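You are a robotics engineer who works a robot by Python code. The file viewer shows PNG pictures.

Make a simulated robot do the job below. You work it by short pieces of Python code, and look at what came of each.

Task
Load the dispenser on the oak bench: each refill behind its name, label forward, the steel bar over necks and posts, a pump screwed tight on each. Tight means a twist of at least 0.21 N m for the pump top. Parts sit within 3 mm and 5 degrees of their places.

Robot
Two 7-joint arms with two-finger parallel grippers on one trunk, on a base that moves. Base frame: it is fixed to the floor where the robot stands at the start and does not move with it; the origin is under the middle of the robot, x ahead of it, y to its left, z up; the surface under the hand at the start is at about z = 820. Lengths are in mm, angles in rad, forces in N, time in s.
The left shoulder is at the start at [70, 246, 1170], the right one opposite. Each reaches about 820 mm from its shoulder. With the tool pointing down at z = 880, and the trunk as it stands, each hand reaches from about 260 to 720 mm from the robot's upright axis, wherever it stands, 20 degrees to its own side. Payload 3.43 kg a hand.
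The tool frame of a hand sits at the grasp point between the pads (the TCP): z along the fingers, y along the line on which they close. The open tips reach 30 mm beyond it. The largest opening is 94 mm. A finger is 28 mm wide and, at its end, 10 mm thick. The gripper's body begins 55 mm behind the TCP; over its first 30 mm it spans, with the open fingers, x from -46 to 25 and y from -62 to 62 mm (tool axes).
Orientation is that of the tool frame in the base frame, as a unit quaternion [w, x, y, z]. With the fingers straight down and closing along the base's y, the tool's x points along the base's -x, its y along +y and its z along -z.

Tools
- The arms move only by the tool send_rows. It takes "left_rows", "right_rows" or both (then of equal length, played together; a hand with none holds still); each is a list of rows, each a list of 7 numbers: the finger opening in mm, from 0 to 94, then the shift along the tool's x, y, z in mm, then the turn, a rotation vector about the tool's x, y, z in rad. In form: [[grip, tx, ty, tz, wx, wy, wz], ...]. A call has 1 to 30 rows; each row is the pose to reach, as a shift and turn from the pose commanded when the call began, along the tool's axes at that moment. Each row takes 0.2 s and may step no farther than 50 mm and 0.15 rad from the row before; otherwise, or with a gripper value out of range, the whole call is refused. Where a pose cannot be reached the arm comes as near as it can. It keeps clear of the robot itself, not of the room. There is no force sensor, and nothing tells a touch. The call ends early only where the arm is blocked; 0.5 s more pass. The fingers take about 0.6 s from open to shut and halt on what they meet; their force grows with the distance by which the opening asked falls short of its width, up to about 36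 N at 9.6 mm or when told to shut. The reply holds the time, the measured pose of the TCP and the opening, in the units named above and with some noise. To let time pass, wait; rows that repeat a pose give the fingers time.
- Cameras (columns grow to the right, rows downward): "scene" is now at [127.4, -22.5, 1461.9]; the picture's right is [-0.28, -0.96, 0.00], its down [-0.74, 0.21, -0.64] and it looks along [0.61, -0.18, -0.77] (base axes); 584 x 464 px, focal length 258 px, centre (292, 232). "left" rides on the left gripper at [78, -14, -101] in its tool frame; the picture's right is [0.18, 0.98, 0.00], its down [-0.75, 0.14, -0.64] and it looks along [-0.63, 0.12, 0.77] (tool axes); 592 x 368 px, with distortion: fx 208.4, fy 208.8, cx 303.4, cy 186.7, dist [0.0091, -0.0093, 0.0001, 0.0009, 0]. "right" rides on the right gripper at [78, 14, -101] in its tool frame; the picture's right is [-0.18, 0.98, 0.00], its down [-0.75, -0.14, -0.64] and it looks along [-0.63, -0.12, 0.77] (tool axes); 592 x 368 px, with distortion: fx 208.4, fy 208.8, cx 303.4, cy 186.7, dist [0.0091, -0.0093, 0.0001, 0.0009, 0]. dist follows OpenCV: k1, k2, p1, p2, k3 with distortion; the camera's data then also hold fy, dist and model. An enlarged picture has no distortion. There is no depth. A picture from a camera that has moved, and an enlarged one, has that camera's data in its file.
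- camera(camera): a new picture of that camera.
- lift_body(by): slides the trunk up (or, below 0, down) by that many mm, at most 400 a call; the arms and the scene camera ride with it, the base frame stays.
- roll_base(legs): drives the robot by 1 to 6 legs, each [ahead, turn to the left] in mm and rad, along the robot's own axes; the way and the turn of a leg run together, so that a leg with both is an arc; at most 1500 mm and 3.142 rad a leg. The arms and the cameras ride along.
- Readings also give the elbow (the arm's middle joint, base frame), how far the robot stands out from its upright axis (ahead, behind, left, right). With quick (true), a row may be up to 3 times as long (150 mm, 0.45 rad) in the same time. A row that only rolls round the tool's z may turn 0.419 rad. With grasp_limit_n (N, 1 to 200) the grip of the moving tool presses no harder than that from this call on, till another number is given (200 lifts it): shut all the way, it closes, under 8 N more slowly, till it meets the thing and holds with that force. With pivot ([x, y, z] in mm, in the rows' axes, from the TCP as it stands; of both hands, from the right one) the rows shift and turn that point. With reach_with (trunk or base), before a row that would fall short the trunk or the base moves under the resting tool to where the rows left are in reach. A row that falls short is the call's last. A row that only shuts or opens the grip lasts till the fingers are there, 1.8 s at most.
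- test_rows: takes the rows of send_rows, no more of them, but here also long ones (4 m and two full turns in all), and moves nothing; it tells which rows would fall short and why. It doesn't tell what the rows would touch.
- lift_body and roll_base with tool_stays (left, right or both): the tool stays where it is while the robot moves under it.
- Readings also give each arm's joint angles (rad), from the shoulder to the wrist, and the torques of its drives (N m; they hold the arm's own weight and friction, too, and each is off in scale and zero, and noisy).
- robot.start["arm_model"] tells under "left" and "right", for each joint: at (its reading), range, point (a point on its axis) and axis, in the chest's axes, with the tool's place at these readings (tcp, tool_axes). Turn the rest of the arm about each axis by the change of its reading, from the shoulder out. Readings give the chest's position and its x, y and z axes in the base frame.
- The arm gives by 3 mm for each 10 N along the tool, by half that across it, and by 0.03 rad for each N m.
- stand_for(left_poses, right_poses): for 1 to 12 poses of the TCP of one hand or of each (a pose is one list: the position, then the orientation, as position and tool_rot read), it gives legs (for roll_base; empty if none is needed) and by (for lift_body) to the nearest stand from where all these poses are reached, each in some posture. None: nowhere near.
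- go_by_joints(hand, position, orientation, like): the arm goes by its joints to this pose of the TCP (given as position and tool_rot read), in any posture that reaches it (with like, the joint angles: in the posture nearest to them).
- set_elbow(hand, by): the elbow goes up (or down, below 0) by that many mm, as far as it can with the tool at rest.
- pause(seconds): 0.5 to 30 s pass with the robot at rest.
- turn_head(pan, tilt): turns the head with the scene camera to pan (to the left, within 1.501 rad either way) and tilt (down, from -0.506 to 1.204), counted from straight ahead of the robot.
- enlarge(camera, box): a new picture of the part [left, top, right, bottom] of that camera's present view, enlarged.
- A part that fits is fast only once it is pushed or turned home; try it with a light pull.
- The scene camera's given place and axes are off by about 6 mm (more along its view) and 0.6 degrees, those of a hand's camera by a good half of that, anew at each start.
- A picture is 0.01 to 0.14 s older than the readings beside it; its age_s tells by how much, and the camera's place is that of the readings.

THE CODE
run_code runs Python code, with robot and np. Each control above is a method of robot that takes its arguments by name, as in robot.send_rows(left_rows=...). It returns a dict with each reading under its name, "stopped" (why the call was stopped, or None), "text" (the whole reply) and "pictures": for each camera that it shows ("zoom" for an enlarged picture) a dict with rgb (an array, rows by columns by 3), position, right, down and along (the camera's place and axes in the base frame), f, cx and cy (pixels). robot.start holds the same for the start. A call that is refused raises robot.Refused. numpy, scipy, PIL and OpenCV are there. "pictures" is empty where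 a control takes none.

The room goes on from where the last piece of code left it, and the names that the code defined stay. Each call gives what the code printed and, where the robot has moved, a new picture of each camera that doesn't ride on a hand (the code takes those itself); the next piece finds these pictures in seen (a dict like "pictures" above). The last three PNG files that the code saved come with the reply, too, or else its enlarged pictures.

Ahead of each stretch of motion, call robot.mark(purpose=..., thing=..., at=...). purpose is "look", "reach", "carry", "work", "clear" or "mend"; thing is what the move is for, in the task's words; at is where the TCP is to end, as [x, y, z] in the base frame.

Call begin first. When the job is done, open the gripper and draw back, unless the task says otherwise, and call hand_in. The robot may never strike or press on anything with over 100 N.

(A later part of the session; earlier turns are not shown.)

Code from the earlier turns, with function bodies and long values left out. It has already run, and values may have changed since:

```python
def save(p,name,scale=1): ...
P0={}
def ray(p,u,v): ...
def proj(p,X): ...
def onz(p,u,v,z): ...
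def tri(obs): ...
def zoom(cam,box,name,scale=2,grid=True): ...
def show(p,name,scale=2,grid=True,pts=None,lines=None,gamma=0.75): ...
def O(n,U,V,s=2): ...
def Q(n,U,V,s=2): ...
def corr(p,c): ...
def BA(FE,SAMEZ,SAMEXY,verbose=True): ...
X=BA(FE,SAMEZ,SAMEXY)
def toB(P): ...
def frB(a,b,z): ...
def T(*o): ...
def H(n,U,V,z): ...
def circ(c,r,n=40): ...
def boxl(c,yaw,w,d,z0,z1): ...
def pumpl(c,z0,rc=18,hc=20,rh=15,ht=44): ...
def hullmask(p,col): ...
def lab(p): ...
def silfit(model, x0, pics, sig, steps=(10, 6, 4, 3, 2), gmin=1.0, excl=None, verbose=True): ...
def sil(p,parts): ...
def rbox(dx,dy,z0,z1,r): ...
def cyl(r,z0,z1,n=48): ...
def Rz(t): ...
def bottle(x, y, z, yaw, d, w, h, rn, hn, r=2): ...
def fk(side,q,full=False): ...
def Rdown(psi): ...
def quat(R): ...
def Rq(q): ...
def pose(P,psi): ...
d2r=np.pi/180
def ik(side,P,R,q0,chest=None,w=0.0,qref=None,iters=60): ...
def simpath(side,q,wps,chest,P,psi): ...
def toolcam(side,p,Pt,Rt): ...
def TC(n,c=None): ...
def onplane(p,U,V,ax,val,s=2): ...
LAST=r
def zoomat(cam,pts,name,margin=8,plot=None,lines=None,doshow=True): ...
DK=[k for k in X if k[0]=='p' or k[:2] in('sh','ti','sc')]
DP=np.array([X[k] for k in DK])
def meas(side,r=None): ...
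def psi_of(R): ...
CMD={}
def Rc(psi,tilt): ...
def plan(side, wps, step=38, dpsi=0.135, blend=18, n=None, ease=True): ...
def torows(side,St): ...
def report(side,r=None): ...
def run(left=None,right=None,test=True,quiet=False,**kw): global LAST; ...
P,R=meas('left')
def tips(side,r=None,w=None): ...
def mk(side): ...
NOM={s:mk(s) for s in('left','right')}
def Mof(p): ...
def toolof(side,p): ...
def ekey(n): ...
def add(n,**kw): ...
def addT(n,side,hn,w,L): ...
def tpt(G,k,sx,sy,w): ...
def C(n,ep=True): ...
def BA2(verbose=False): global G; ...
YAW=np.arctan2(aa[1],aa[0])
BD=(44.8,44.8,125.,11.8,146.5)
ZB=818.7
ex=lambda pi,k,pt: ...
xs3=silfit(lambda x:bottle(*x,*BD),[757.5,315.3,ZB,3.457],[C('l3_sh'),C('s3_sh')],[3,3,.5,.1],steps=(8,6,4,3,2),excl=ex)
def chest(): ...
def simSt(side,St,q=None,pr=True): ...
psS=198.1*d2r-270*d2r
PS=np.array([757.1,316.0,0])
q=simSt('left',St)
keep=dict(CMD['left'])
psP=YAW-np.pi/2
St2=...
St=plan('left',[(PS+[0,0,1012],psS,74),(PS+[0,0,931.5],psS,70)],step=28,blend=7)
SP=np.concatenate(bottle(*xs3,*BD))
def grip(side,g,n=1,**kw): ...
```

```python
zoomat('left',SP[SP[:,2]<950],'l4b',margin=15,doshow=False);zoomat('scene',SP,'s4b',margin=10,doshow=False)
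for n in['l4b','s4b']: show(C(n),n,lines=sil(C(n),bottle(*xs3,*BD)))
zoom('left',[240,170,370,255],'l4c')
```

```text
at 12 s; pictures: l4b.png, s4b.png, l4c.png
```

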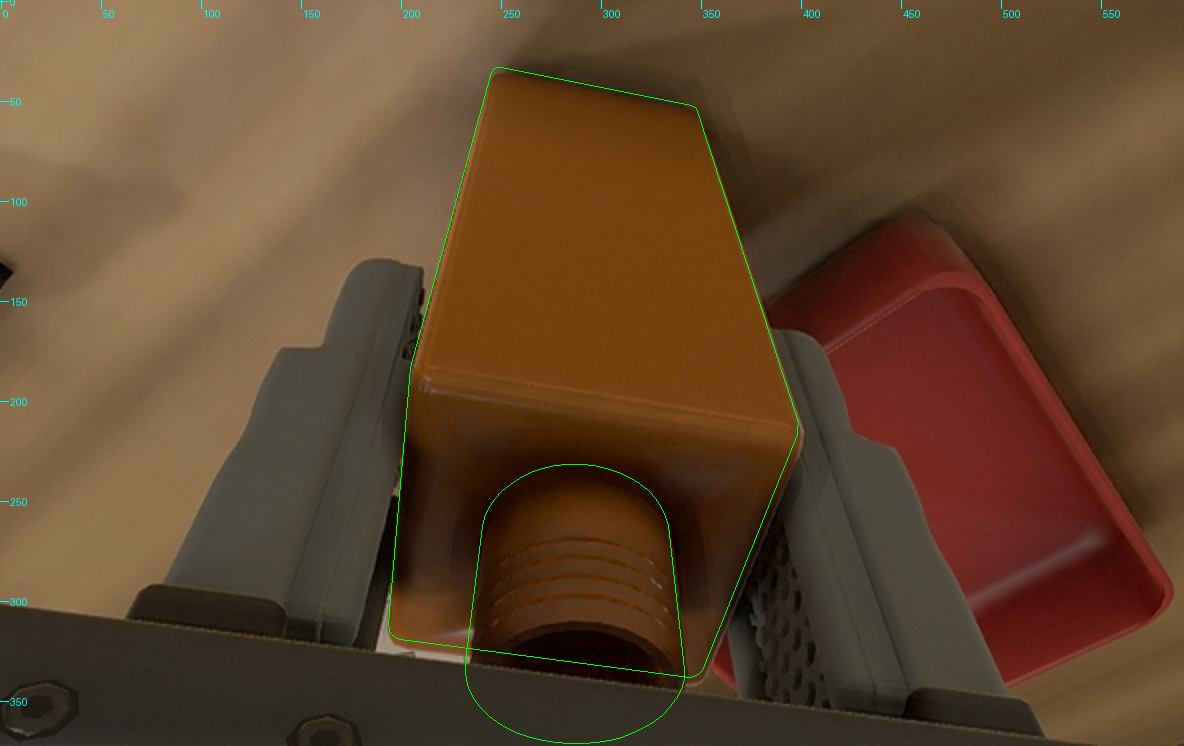

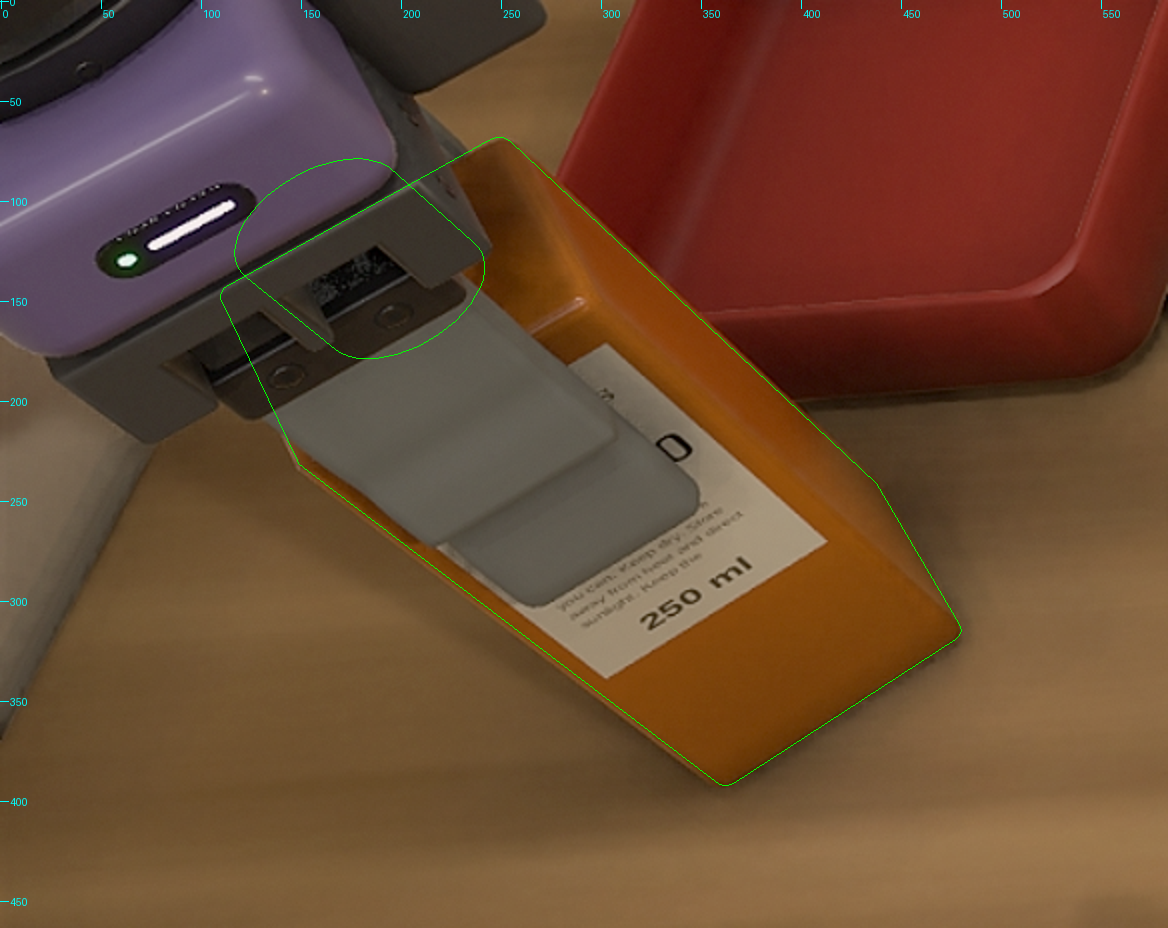

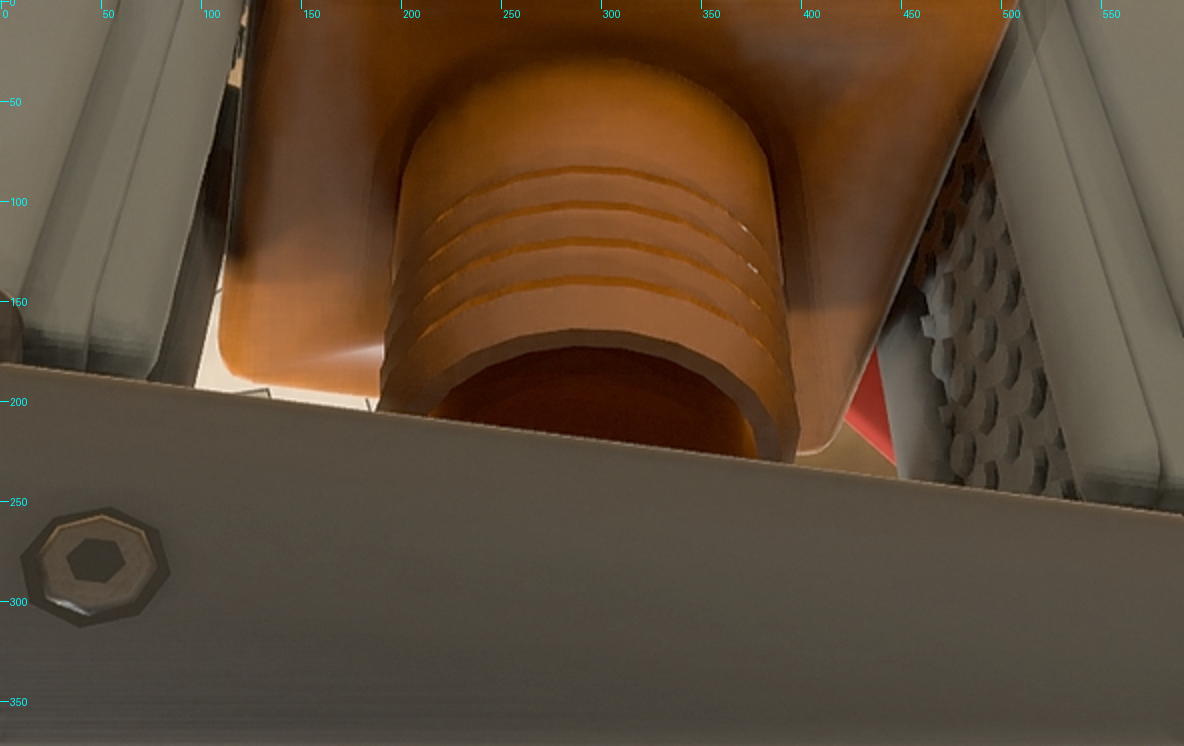

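```python
PB=[70.15,0,-70.15]
tgt=frB(0,PB[0],992)
robot.mark(purpose='carry',thing='shampoo refill',at=[float(v) for v in frB(0,PB[0],942)])
St2=plan('left',[(PS+[0,0,1050],psS,0),(frB(20,470,1160),psS-.15,0),(frB(0,150,1150),psP,0),(frB(0,PB[0],1130),psP,0),(tgt,psP,0)],blend=22)
run(left=St2)
def pocketl(b,z=864.2): return [np.array([frB(s*23.2,b+t*24.25,z) for s,t in[(1,1),(1,-1),(-1,-1),(-1,1),(1,1)]])]
P,R=meas('left');xb=np.r_[P[:2],P[2]-113.3,YAW+np.pi];BP=np.concatenate(bottle(*xb,*BD))
zoomat('left',np.r_[BP[BP[:,2]<xb[2]+126],pocketl(PB[0])[0]],'l5',margin=15,doshow=False)
zoomat('scene',np.r_[BP[BP[:,2]<xb[2]+126],pocketl(PB[0])[0]],'s5',margin=6,doshow=False)
zoomat('right',np.r_[BP[BP[:,2]<xb[2]+126],pocketl(PB[0])[0]],'r5',margin=10,doshow=False)
for n in['l5','s5','r5']: show(C(n),n,lines=sil(C(n),bottle(*xb,*BD))+pocketl(PB[0])+pocketl(PB[1]))
```

```text
t 18.1 rows 25
left P [ 496.6 -184.6  994.5] B [ -0.7  69.6 994.5] err [-0.9 -0.3  2.5] rot [ 0.0044  0.0006 -0.0001] psi -111.0 grip 50.3
   q [2.054, -0.333, 1.162, 1.281, -0.515, -1.447, 0.042] tq [14.02, 8.13, 5.96, -5.21, 0.06, 0.13, 0.06] elbowB [-139.9  361.6 1281.8] chest z 1169.2
at 18 s; pictures: scene, l5.png, s5.png, r5.png
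```

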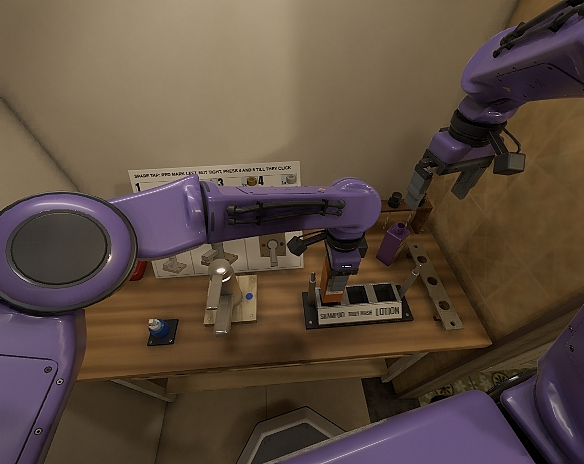

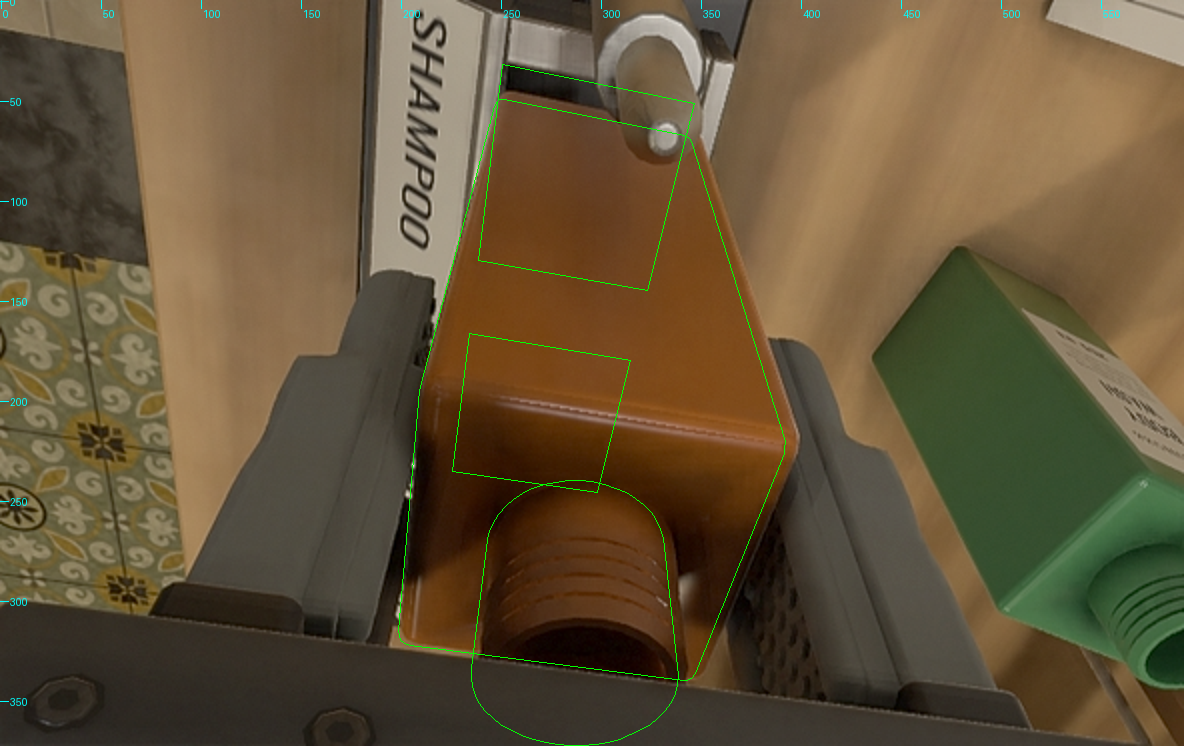

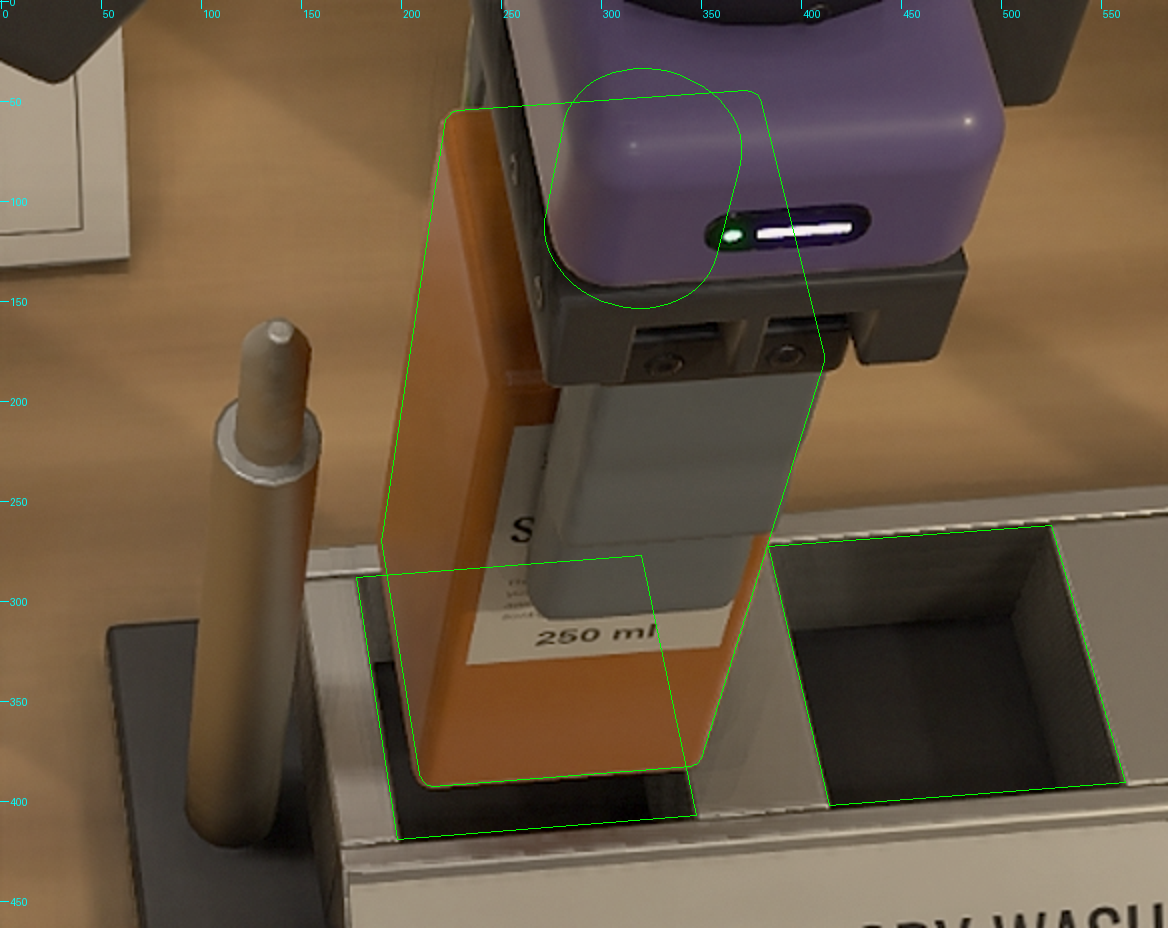

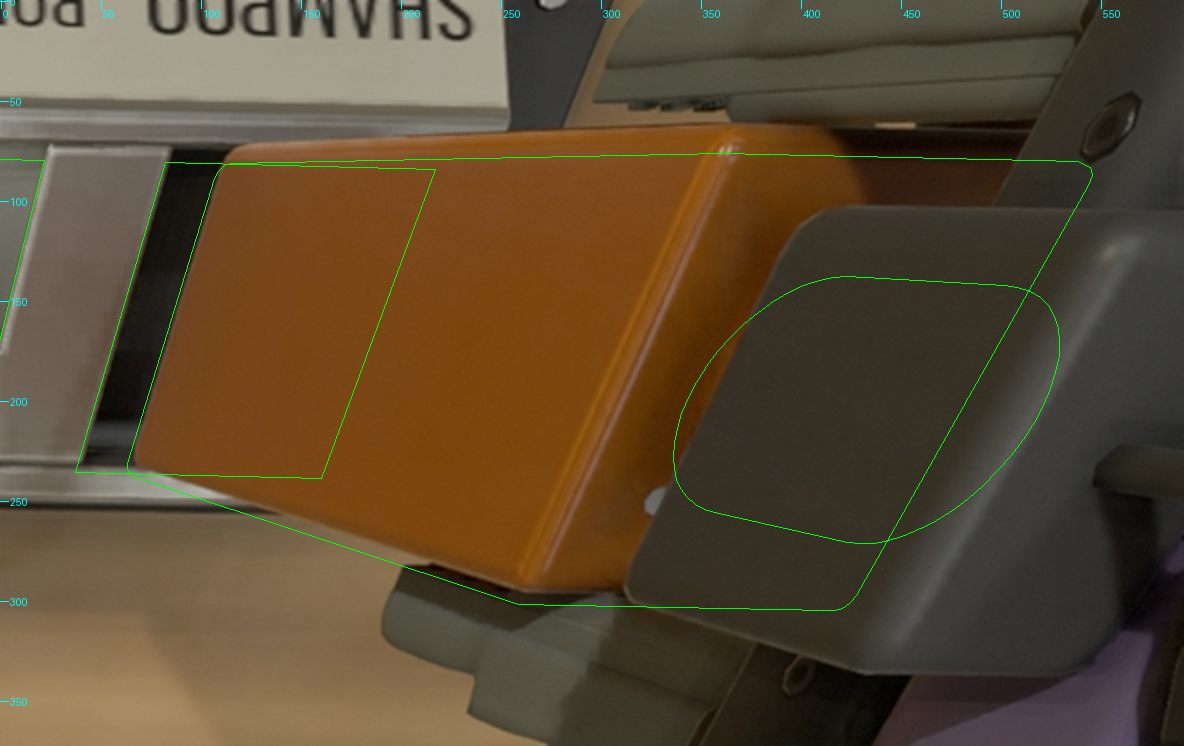

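```python
run(left=plan('left',[(frB(0.1,PB[0]-.2,969),psP,0)],step=9))
P,R=meas('left');xb=np.r_[P[:2],P[2]-113.3,YAW+np.pi];BP=np.concatenate(bottle(*xb,*BD))
zoomat('left',np.r_[BP[BP[:,2]<xb[2]+126],pocketl(PB[0])[0]],'l6',margin=15,doshow=False)
zoomat('scene',np.r_[BP[BP[:,2]<xb[2]+126],pocketl(PB[0])[0]],'s6',margin=6,doshow=False)
zoomat('right',np.r_[BP[BP[:,2]<xb[2]+126],pocketl(PB[0])[0]],'r6',margin=10,doshow=False)
for n in['l6','s6','r6']: show(C(n),n,lines=sil(C(n),bottle(*xb,*BD)))
```

```text
t 19.5 rows 5
left P [ 497.5 -185.   969.5] B [  0.3  69.5 969.5] err [ 0.  -0.4  0.5] rot [ 0.0044  0.0006 -0.0001] psi -111.0 grip 50.3
   q [2.019, -0.353, 1.126, 1.278, -0.548, -1.395, 0.026] tq [14.19, 6.73, 5.89, -5.63, 0.05, 0.13, 0.06] elbowB [-135.4  354.9 1270.9] chest z 1169.2
at 20 s; pictures: scene, l6.png, s6.png, r6.png
```

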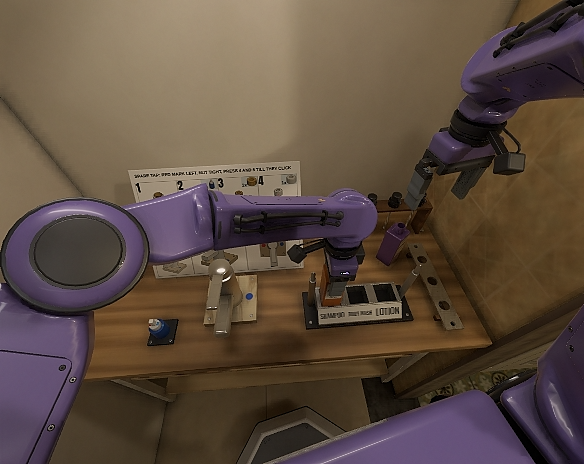

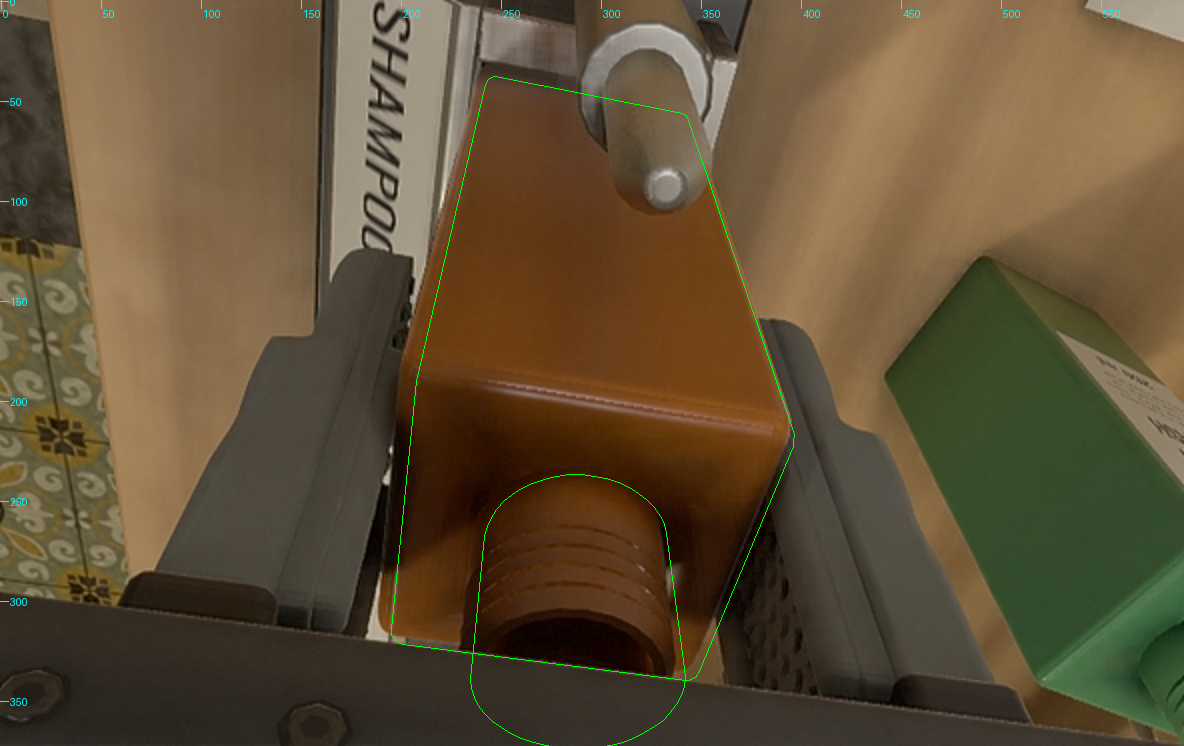

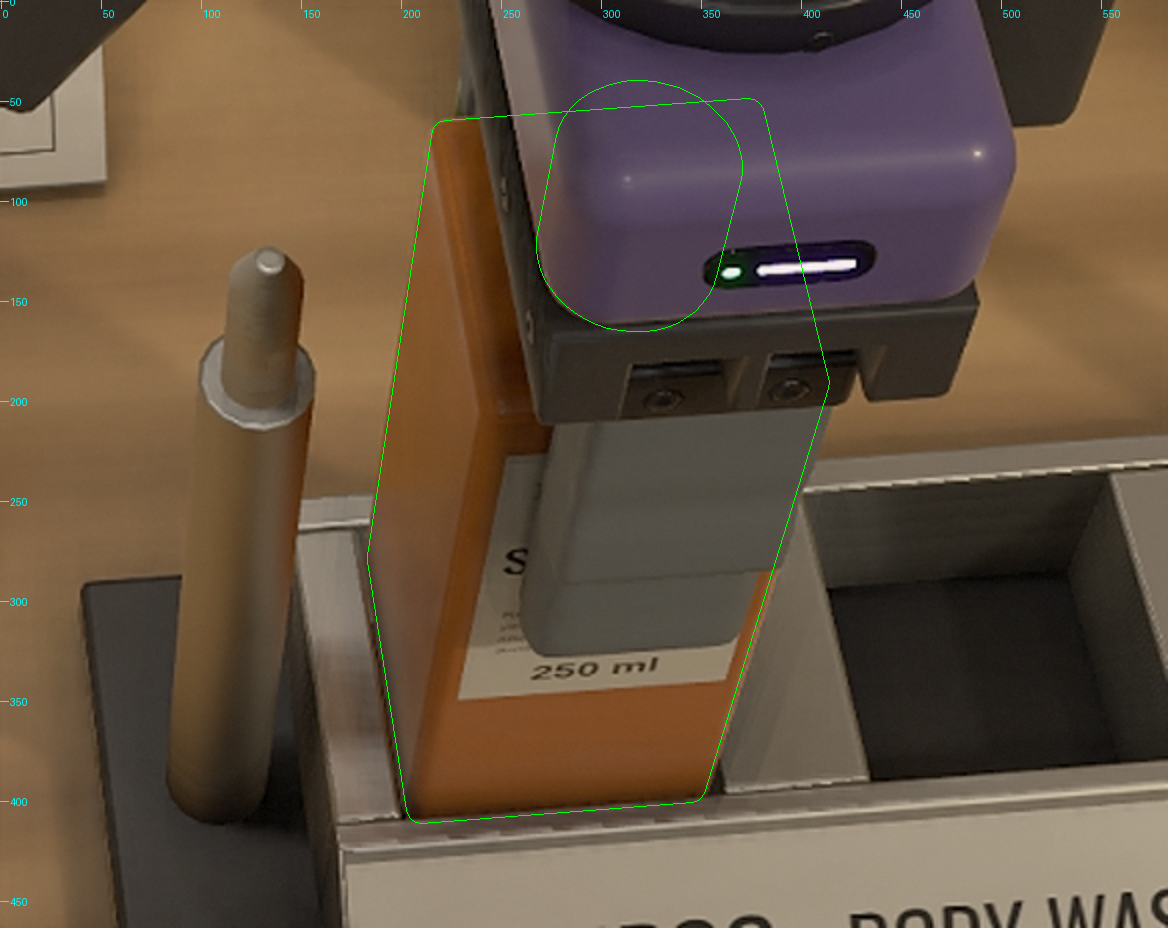

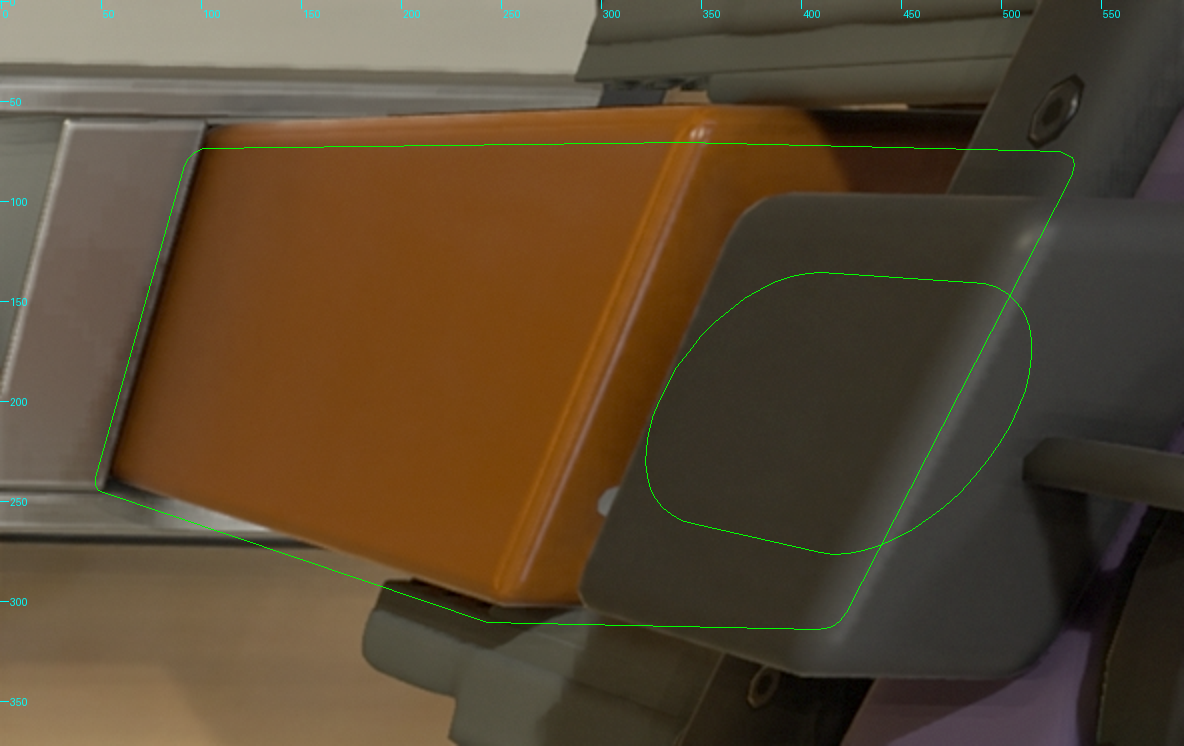

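```python
run(left=plan('left',[(frB(0.1,PB[0]-.1,941),psP,0)],step=11))
P,R=meas('left');xb=np.r_[frB(0,PB[0],828.8),YAW+np.pi];BP=np.concatenate(bottle(*xb,*BD))
zoomat('left',np.r_[BP[BP[:,2]<xb[2]+126],pocketl(PB[0])[0]],'l7',margin=15,doshow=False)
zoomat('scene',np.r_[BP[BP[:,2]<xb[2]+126],pocketl(PB[0])[0]],'s7',margin=6,doshow=False)
for n in['l7','s7']: show(C(n),n,lines=sil(C(n),bottle(*xb,*BD)))
# refit the other two bottles with the adjusted cameras
xg=silfit(lambda x:bottle(*x,*BD),[611.3,-269,ZB,54*d2r],[C(n) for n in['s_green','l_green','s2_green','l2_green']],[3,3,.5,.1],steps=(8,6,4,3,2));print(xg,np.degrees(xg[3]),toB(xg[:3]))
xp=silfit(lambda x:bottle(*x,*BD),[549,-416.5,ZB,196.6*d2r],[C(n) for n in['s_purp','l_purp','r_purp','s2_purp']],[3,3,.5,.1],steps=(8,6,4,3,2));print(xp,np.degrees(xp[3]),toB(xp[:3]))
```

```text
t 21.0 rows 5
left P [ 499.5 -184.2  943.4] B [  1.8  71.  943.4] err [2.  0.3 2.4] rot [ 0.      0.     -0.0013] psi -111.1 grip 50.3
   q [1.913, -0.346, 1.14, 1.265, -0.663, -1.398, 0.061] tq [12.94, 5.34, 5.74, -3.48, 0.0, 0.08, 0.18] elbowB [-128.8  360.1 1248. ] chest z 1170.5
n 943 med 0.51
[ 611.42014848 -269.44319308  817.28059211    0.93672355] 53.670305769673405 [136.9  31.6 817.3]
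n 981 med 0.49
[ 549.60193504 -416.35608772  817.80619967    3.42448252] 196.20839534649315 [ 131.9 -127.7  817.8]
at 21 s; pictures: scene, l7.png, s7.png
```

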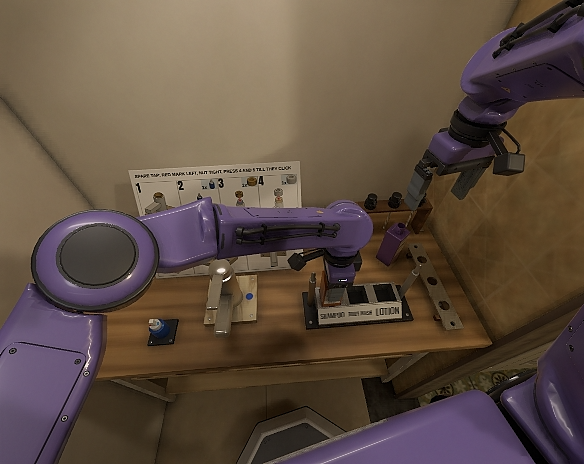

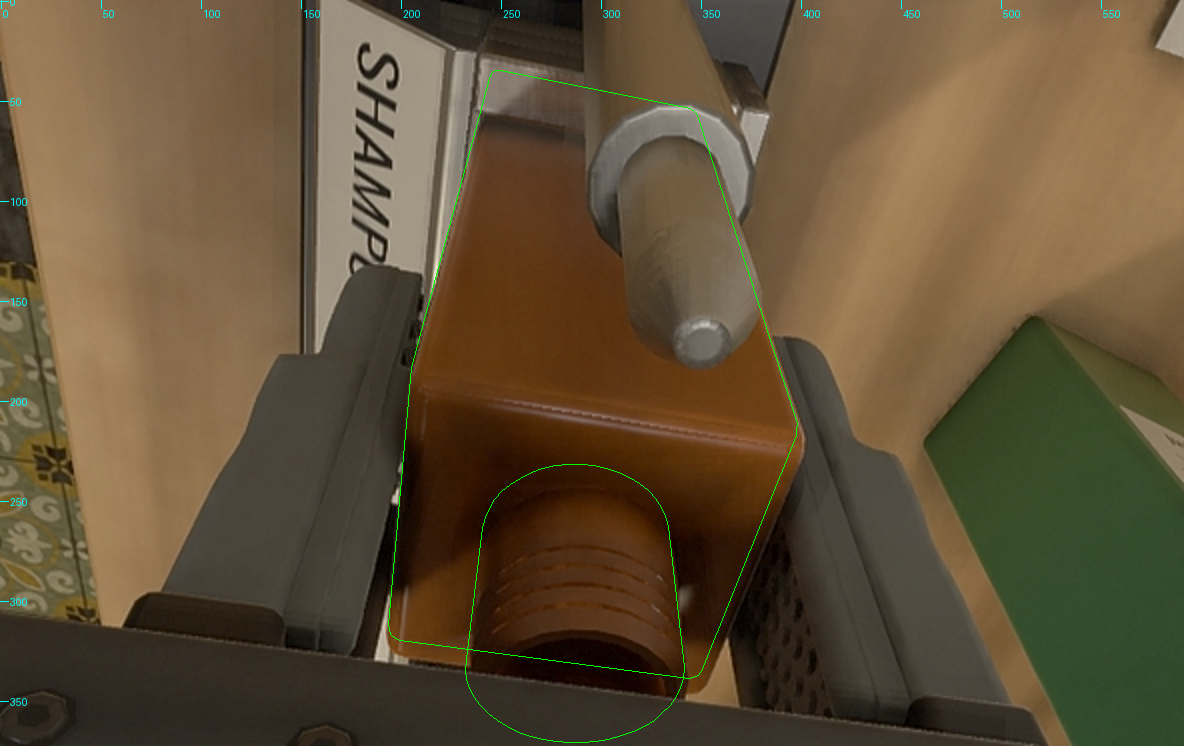

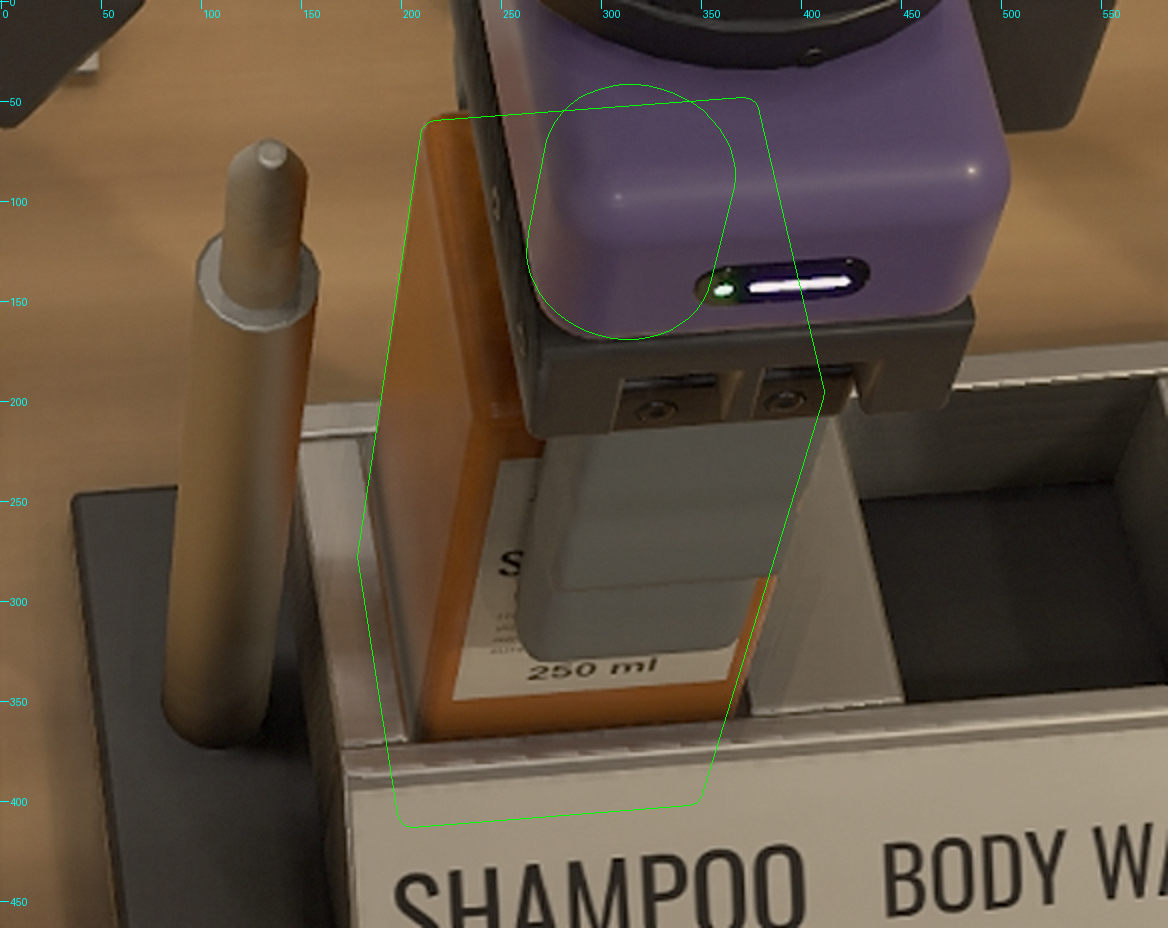

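```python
def camat(side,P,psi):
    R=Rdown(psi);n=NOM[side];q=dict(P0[side]);q['position']=np.array(P)+R@n['position']
    for k in('right','down','along'): q[k]=R@n[k]
    return q
for a,b,z,ps in[(40,260,1170,-55),(40,260,1170,-70),(30,240,1170,-65),(20,250,1150,-75),(60,280,1180,-50)]:
    p=camat('left',frB(a,b,z),ps*d2r)
    print(a,b,z,ps,toB(p['position']),[tuple(v) for v in proj(p,[frB(0,-70,864),frB(0,-70,1000),frB(0,0,1000),frB(0,70,1000),frB(0,117,985),frB(0,-117,985)]).round(0).astype(int).tolist()])
psG=xg[3]-np.pi/2;psR=YAW+np.pi/2;PG=np.r_[xg[:2],0]
St=plan('right',[(PG+[0,0,1075],psG,74),(PG+[0,0,1010],psG,74),(PG+[0,0,931],psG,74)],blend=20);q=simSt('right',St)
keep=dict(CMD['right']);CMD['right']=dict(P=St[-1,:3],psi=psG,g=0,tilt=np.zeros(2))
St2=plan('right',[(PG+[0,0,1000],psG,0),(frB(85,5,1005),psR,0),(frB(0,0,1005),psR,0),(frB(0,0,942),psR,0)],blend=10);q=simSt('right',St2,q)
CMD['right']=dict(P=St2[-1,:3],psi=psR,g=0,tilt=np.zeros(2));PPu=np.r_[xp[:2],0];psU=xp[3]-np.pi/2
St2=plan('right',[(frB(0,0,1030),psR,70),(PPu+[0,0,1030],psU,70),(PPu+[0,0,931],psU,70)],blend=10);q=simSt('right',St2,q)
CMD['right']=dict(P=St2[-1,:3],psi=psU,g=0,tilt=np.zeros(2))
St2=plan('right',[(PPu+[0,0,1000],psU,70),(frB(80,-70,1005),psR,70),(frB(0,-70,1005),psR,70),(frB(0,-70,942),psR,70)],blend=10);q=simSt('right',St2,q)
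CMD['right']=keep
```

```text
40 260 1170 -55 [ -32.2  291.7 1270.6] [(146, 123), (95, 160), (127, 143), (163, 125), (194, 107), (83, 164)]
40 260 1170 -70 [ -21.6  309.3 1270.6] [(178, 157), (143, 198), (163, 178), (187, 155), (210, 133), (136, 204)]
30 240 1170 -65 [ -35.6  283.7 1270.6] [(177, 146), (140, 186), (165, 167), (194, 145), (219, 123), (130, 191)]
20 250 1150 -75 [ -37.   304.5 1250.6] [(196, 173), (166, 218), (184, 199), (207, 175), (227, 151), (159, 224)]
60 280 1180 -50 [ -14.7  305.3 1280.6] [(122, 101), (61, 132), (96, 117), (136, 100), (171, 85), (49, 137)]
q end [ 2.41 -0.06 -0.06  1.74  0.33 -0.78  0.57] maxerr 0.0 elbow b range 5.2 19.0 end [ -92.2    5.4 1365.1] j1max 2.93
q end [ 2.71  0.47  0.12  2.31 -0.74 -0.72 -0.46] maxerr 0.0 elbow b range -164.3 3.7 end [-143.7 -152.5 1394.4] j1max 2.89
q end [ 2.35  1.14  0.47  1.77 -0.94 -1.38 -1.22] maxerr 0.0 elbow b range -288.5 -161.4 end [-138.7 -282.6 1245.8] j1max 2.94
q end [ 2.55  1.54  0.45  2.33 -1.11 -1.75 -0.05] maxerr 0.0 elbow b range -330.1 -284.0 end [-209.4 -329.1 1174.2] j1max 2.72
at 21 s; pictures: none, as the robot has not moved
```

```python
def simseq(side,q,start,seq,ch):
    P,psi=start
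    for name,P1,psi1 in seq:
        P1=np.array(P1,float);n=int(max(np.linalg.norm(P1-P)/35,abs(psi1-psi)/.135,1))+1;out=[]
        for s in np.linspace(0,1,n+1)[1:]:
            q,e,er=ik(side,P+(P1-P)*s,Rdown(psi+(psi1-psi)*s),q,ch,iters=20)
            pts=fk(side,q,True)[2]@ch[1].T+ch[0];out.append(np.r_[max(e,er*200),toB(pts[3])])
        out=np.array(out);P,psi=P1,psi1
        print('%-9s'%name,q.round(2),'err %.0f'%out[:,0].max(),'elbow',out[-1,1:].round(0),'min b',out[:,2].min())
    return q
ch=chest();ch=(ch[0]+[0,0,80],ch[1]);qr=np.array(LAST['right_joint angles']);st=(CMD['right']['P']+[0,0,80],CMD['right']['psi'])
base=[('green',PG+[0,0,1075],psG),('g',PG+[0,0,931],psG),('up',PG+[0,0,1000],psG),('over',frB(0,0,1000),psR),('in',frB(0,0,942),psR),('out',frB(0,0,1030),psR)]
q1=simseq('right',qr,st,base,ch)
for name,pU,pP in[('ccw',psU,psR),('cw',psU-np.pi,psR-np.pi)]:
    print(name)
    seq=[('purp',PPu+[0,0,1030],pU),('g',PPu+[0,0,931],pU),('up',PPu+[0,0,1000],pU),('over',frB(0,-70,1000),pP),('in',frB(0,-70,942),pP),('out',frB(0,-70,1030),pP),('bar',frB(35,-219,1030),YAW),('g',frB(35,-219,860),YAW),('up',frB(35,-219,1040),YAW),('over',frB(0,0,1040),pP),('in',frB(0,0,980),pP),('out',frB(0,0,1040),pP),('pump1',frB(236,-79,1040),YAW),('g',frB(236,-79,970),YAW),('up',frB(236,-79,1130),YAW),('over',frB(0,70,1130),YAW+4.0),('in',frB(0,70,995),YAW+4.0),('screw',frB(0,70,990),YAW-1.5),('out',frB(0,70,1050),YAW-1.5),('pump3',frB(236,-219,1040),YAW),('g',frB(236,-219,970),YAW),('up',frB(236,-219,1130),YAW),('over',frB(0,-70,1130),YAW+4.0),('in',frB(0,-70,995),YAW+4.0),('screw',frB(0,-70,990),YAW-1.5)]
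    simseq('right',q1,(frB(0,0,1030),psR),seq,ch)
```

```text
green     [ 2.55 -0.12 -0.1   1.75  0.46 -0.95  0.56] err 0 elbow [-126.   14. 1473.] min b 10.2
g         [ 2.19 -0.05 -0.06  1.67  0.31 -0.61  0.5 ] err 0 elbow [ -56.   12. 1395.] min b 9.1
up        [ 2.38 -0.06 -0.05  1.74  0.33 -0.75  0.56] err 0 elbow [ -87.    6. 1439.] min b 6.1
over      [ 2.65  0.27  0.05  2.3  -0.54 -0.5  -0.7 ] err 0 elbow [-132.  -96. 1484.] min b -95.9
in        [ 2.44  0.19  0.04  2.24 -0.64 -0.3  -0.69] err 0 elbow [ -89.  -64. 1450.] min b -80.3
out       [ 2.76  0.32  0.06  2.32 -0.5  -0.62 -0.68] err 0 elbow [-155. -114. 1495.] min b -113.7
ccw
purp      [ 2.58  0.78  0.06  1.78 -0.62 -1.07 -1.49] err 0 elbow [-128. -224. 1410.] min b -223.9
g         [ 2.27  0.77  0.13  1.7  -0.76 -0.83 -1.52] err 0 elbow [ -85. -213. 1363.] min b -221.4
up        [ 2.49  0.79  0.08  1.77 -0.68 -1.   -1.5 ] err 0 elbow [-115. -222. 1397.] min b -222.5
over      [ 2.74  0.44 -0.15  2.32 -0.67 -0.55 -0.8 ] err 0 elbow [-150. -152. 1479.] min b -217.0
in        [ 2.5   0.38 -0.14  2.26 -0.8  -0.33 -0.77] err 0 elbow [-100. -126. 1448.] min b -140.2
out       [ 2.86  0.43 -0.16  2.33 -0.57 -0.64 -0.85] err 0 elbow [-176. -156. 1493.] min b -156.1
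bar       [ 2.63  0.2  -0.64  2.05  0.46 -0.68 -0.52] err 0 elbow [-131.  -93. 1483.] min b -148.4
g         [ 2.16  0.49 -0.4   1.85  0.42 -0.29 -0.68] err 0 elbow [ -53. -151. 1367.] min b -150.9
up        [ 2.65  0.17 -0.65  2.06  0.48 -0.71 -0.51] err 0 elbow [-136.  -87. 1488.] min b -142.6
over      [ 2.8  -0.08 -0.05  2.32  0.34 -0.56 -1.42] err 0 elbow [-182.   -7. 1512.] min b -80.0
in        [ 2.58 -0.05 -0.04  2.28  0.3  -0.35 -1.49] err 0 elbow [-128.   -5. 1480.] min b -6.1
out       [ 2.8  -0.07 -0.05  2.32  0.32 -0.56 -1.41] err 0 elbow [-182.   -9. 1512.] min b -8.9
pump1     [ 2.17 -0.01 -0.42  1.27  0.74 -1.16  0.04] err 0 elbow [ -50.  -10. 1392.] min b -10.0
g         [ 2.02  0.01 -0.4   1.23  0.74 -1.03 -0.02] err 0 elbow [ -31.  -12. 1352.] min b -12.1
up        [ 2.32 -0.02 -0.44  1.25  0.75 -1.37  0.14] err 0 elbow [ -74.  -12. 1429.] min b -12.4
over      [ 2.62  0.8   0.69  2.22 -0.61 -1.42 -2.39] err 0 elbow [-137. -217. 1426.] min b -217.4
in        [ 2.29  0.71  0.59  2.23 -1.08 -1.07 -2.33] err 0 elbow [ -80. -188. 1384.] min b -213.1
screw     [ 2.6  -0.14  0.14  2.22  0.24 -0.43  1.89] err 0 elbow [-142.   26. 1481.] min b -184.6
out       [ 2.8  -0.07  0.17  2.25  0.18 -0.62  2.03] err 0 elbow [-183.   -2. 1512.] min b -2.0
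pump3     [ 2.21  0.75  0.21  1.11 -0.31 -1.32  0.38] err 0 elbow [ -75. -204. 1355.] min b -204.0
g         [ 2.02  0.75  0.25  1.06 -0.33 -1.18  0.31] err 0 elbow [ -59. -199. 1320.] min b -202.9
up        [ 2.37  0.73  0.19  1.08 -0.22 -1.54  0.46] err 0 elbow [ -92. -202. 1388.] min b -204.8
over      [ 2.62  1.53  0.75  2.31 -0.66 -2.11 -2.3 ] err 0 elbow [-208. -328. 1269.] min b -328.2
in        [ 2.37  1.52  0.54  2.31 -1.21 -1.64 -2.52] err 0 elbow [-204. -327. 1255.] min b -330.1
screw     [ 2.55  1.47  0.32  2.31 -1.23 -1.57  2.96] err 0 elbow [-200. -325. 1266.] min b -327.3
cw
purp      [ 2.45  0.08 -0.39  1.78  0.5  -0.83  0.76] err 0 elbow [ -94.  -47. 1455.] min b -111.2
g         [ 2.2   0.16 -0.32  1.7   0.49 -0.61  0.66] err 0 elbow [ -49.  -59. 1396.] min b -59.2
up        [ 2.38  0.11 -0.38  1.77  0.5  -0.75  0.73] err 0 elbow [ -79.  -50. 1439.] min b -54.8
over      [ 2.62 -0.09 -0.29  2.32  0.71 -0.47  1.13] err 0 elbow [-140.   -1. 1488.] min b -38.1
in        [ 2.43  0.03 -0.24  2.26  0.7  -0.27  1.02] err 0 elbow [ -92.  -25. 1452.] min b -25.4
out       [ 2.72 -0.13 -0.3   2.33  0.66 -0.57  1.22] err 0 elbow [-166.    3. 1503.] min b -12.4
bar       [ 2.7   0.29 -0.6   2.05  0.23 -0.66 -0.34] err 0 elbow [-144. -121. 1486.] min b -121.3
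g         [ 2.19  0.55 -0.37  1.85  0.15 -0.28 -0.46] err 0 elbow [ -60. -166. 1368.] min b -166.3
up        [ 2.71  0.25 -0.62  2.06  0.29 -0.69 -0.37] err 0 elbow [-147. -112. 1491.] min b -160.1
over      [ 2.79 -0.19 -0.08  2.32  0.58 -0.6   1.53] err 0 elbow [-188.   24. 1508.] min b -90.1
in        [ 2.58 -0.1  -0.06  2.28  0.47 -0.37  1.51] err 0 elbow [-131.    9. 1479.] min b 9.4
out       [ 2.79 -0.11 -0.06  2.32  0.42 -0.57  1.66] err 0 elbow [-184.    2. 1511.] min b 2.5
pump1     [ 2.24  0.4   0.09  1.27 -0.07 -1.15  0.48] err 0 elbow [ -55. -115. 1394.] min b -115.3
g         [ 2.08  0.4   0.11  1.23 -0.11 -1.01  0.43] err 0 elbow [ -35. -110. 1355.] min b -114.0
up        [ 2.4   0.39  0.09  1.25  0.01 -1.37  0.55] err 0 elbow [ -80. -118. 1428.] min b -117.7
over      [ 2.41  0.93  0.91  2.22 -0.67 -1.61 -2.24] err 0 elbow [-119. -238. 1382.] min b -238.7
in        [ 2.1   0.88  0.8   2.23 -1.14 -1.3  -2.23] err 0 elbow [ -78. -221. 1334.] min b -236.1
screw     [ 2.58 -0.02  0.19  2.22 -0.11 -0.43  2.18] err 0 elbow [-129.   -6. 1481.] min b -218.9
out       [ 2.77  0.05  0.21  2.25 -0.07 -0.64  2.25] err 0 elbow [-170.  -35. 1510.] min b -34.7
pump3     [ 2.17  0.83  0.35  1.11 -0.43 -1.38  0.46] err 0 elbow [ -80. -219. 1343.] min b -221.8
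g         [ 1.99  0.81  0.39  1.06 -0.46 -1.23  0.39] err 0 elbow [ -64. -212. 1310.] min b -217.2
up        [ 2.34  0.81  0.34  1.08 -0.34 -1.61  0.54] err 0 elbow [ -95. -217. 1375.] min b -219.7
over      [ 2.62  1.53  0.75  2.31 -0.66 -2.11 -2.3 ] err 0 elbow [-208. -328. 1269.] min b -328.2
in        [ 2.37  1.52  0.54  2.31 -1.21 -1.64 -2.52] err 0 elbow [-204. -327. 1255.] min b -330.1
screw     [ 2.55  1.47  0.32  2.31 -1.23 -1.57  2.96] err 0 elbow [-200. -325. 1266.] min b -327.3
at 21 s; pictures: none, as the robot has not moved
```

```python
robot.mark(purpose='clear',thing='shampoo refill',at=[float(v) for v in frB(60,280,1180)])
grip('left',72)
r=robot.lift_body(by=80);LAST=r
for s in('left','right'): CMD[s]['P']=CMD[s]['P']+[0,0,80];report(s)
print(r['trunk travel left (down, up)'])
```

```text
t 21.5 rows 1
left P [ 497.9 -184.3  940.9] B [  0.4  70.3 940.9] err [ 0.4  0.2 -0.1] rot [ 0.      0.     -0.0013] psi -111.1 grip 72.1
   q [1.909, -0.346, 1.136, 1.267, -0.667, -1.395, 0.061] tq [14.04, 5.07, 5.96, -3.91, 0.09, 0.15, 0.1] elbowB [-126.8  361.8 1247. ] chest z 1170.3
left P [ 498.2 -184.2 1020.9] B [   0.6   70.5 1020.9] err [ 0.7  0.3 -0.1] rot [ 0.      0.     -0.0013] psi -111.1 grip 72.1
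   q [1.911, -0.349, 1.134, 1.267, -0.665, -1.391, 0.059] tq [14.49, 5.5, 5.8, -3.86, 0.15, 0.07, 0.12] elbowB [-127.3  359.3 1326.2] chest z 1249.2
right P [ 487.2 -380.5 1231. ] B [  60.8 -116.6 1231. ] err [0.5 1.5 0.5] rot [0. 0. 0.] psi -9.4 grip 94.0
   q [2.962, -0.194, -0.525, 1.936, 0.668, -1.37, -0.227] tq [9.75, -1.77, -2.54, -5.35, 0.16, 0.08, 0.01] elbowB [-232.1    4.3 1526.3] chest z 1249.2
[-830.0, 10.0]
at 23 s; pictures: scene
```

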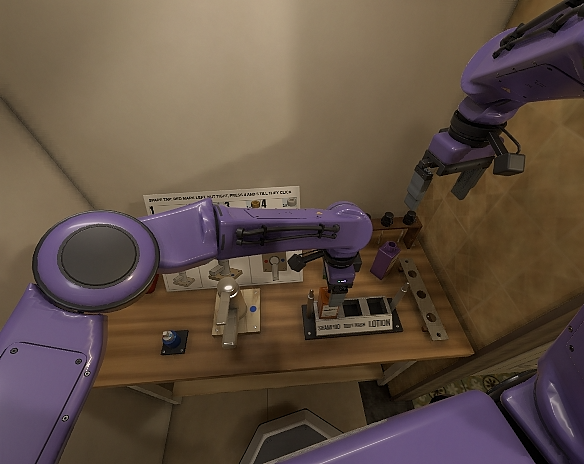

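```python
SL=plan('left',[(frB(5,85,1075),psP+.1,72),(frB(60,280,1180),-50*d2r,72)],blend=15)
SR=plan('right',[(PG+[0,0,1085],psG,74),(PG+[0,0,1012],psG,74)],blend=22,n=13)
simSt('left',SL);simSt('right',SR)
for i in range(len(SR)):
    l=SL[min(i,len(SL)-1)];print(toB(l[:3]).round(0),toB(SR[i,:3]).round(0),np.linalg.norm(l[:2]-SR[i,:2]).round(0))
robot.mark(purpose='reach',thing='body wash refill',at=[float(PG[0]),float(PG[1]),931])
run(left=SL,right=SR)
GP=np.concatenate(bottle(*xg,*BD))
zoomat('right',GP,'r8',margin=25,doshow=False)
show(C('r8'),'r8',lines=sil(C('r8'),bottle(*xg,*BD))+tips('right'))
zoomat('left',np.r_[DP,[frB(0,-70,1000),frB(0,70,1000)]],'l8',margin=8,doshow=False);show(C('l8'),'l8',pts=[X[k] for k in DK],lines=sil(C('l8'),bottle(*xb,*BD)))
```

```text
q end [ 2.19  0.24  1.16  1.51 -0.43 -1.69  0.89] maxerr 0.0 elbow b range 370.4 521.2 end [-170.6  521.2 1407. ] j1max 2.19
q end [ 2.42 -0.06 -0.06  1.75  0.34 -0.78  0.56] maxerr 0.0 elbow b range 6.2 17.8 end [ -92.6    6.2 1445.8] j1max 2.94
[   1.   73. 1033.] [  64. -112. 1225.] 196.0
[   3.   80. 1056.] [  70. -100. 1213.] 192.0
[   8.   97. 1081.] [  79.  -82. 1195.] 193.0
[  16.  123. 1096.] [  88.  -64. 1178.] 201.0
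[  23.  149. 1110.] [  98.  -46. 1160.] 209.0
[  30.  175. 1124.] [ 107.  -28. 1143.] 217.0
[  38.  202. 1138.] [ 116.  -10. 1125.] 225.0
[  45.  228. 1152.] [ 125.    8. 1107.] 234.0
[  53.  254. 1166.] [ 132.   23. 1088.] 244.0
[  58.  271. 1175.] [ 136.   30. 1065.] 254.0
[  60.  280. 1180.] [ 137.   32. 1039.] 260.0
[  60.  280. 1180.] [ 137.   32. 1021.] 260.0
[  60.  280. 1180.] [ 137.   32. 1012.] 260.0
t 26.1 rows 13
left P [ 630.1  -10.5 1178.8] B [  61.4  280.  1178.8] err [ 1.3 -0.5 -1.2] rot [ 0.0018 -0.0008  0.0017] psi -49.9 grip 72.1
   q [2.344, 0.157, 0.96, 1.506, -0.293, -1.538, 0.721] tq [14.83, 3.88, 5.03, -6.26, 0.16, 0.03, 0.06] elbowB [-186.4  495.3 1438.9] chest z 1249.3
right P [ 613.7 -268.3 1012.4] B [ 138.6   33.5 1012.4] err [2.3 1.1 0.4] rot [0.0006 0.0019 0.0013] psi -36.3 grip 73.8
   q [2.398, -0.171, -0.134, 1.737, 0.555, -0.817, 0.431] tq [14.39, 0.93, -2.5, -3.82, 0.15, 0.26, -0.1] elbowB [ -99.3   36.3 1438.8] chest z 1249.3
at 26 s; pictures: scene, r8.png, l8.png
```

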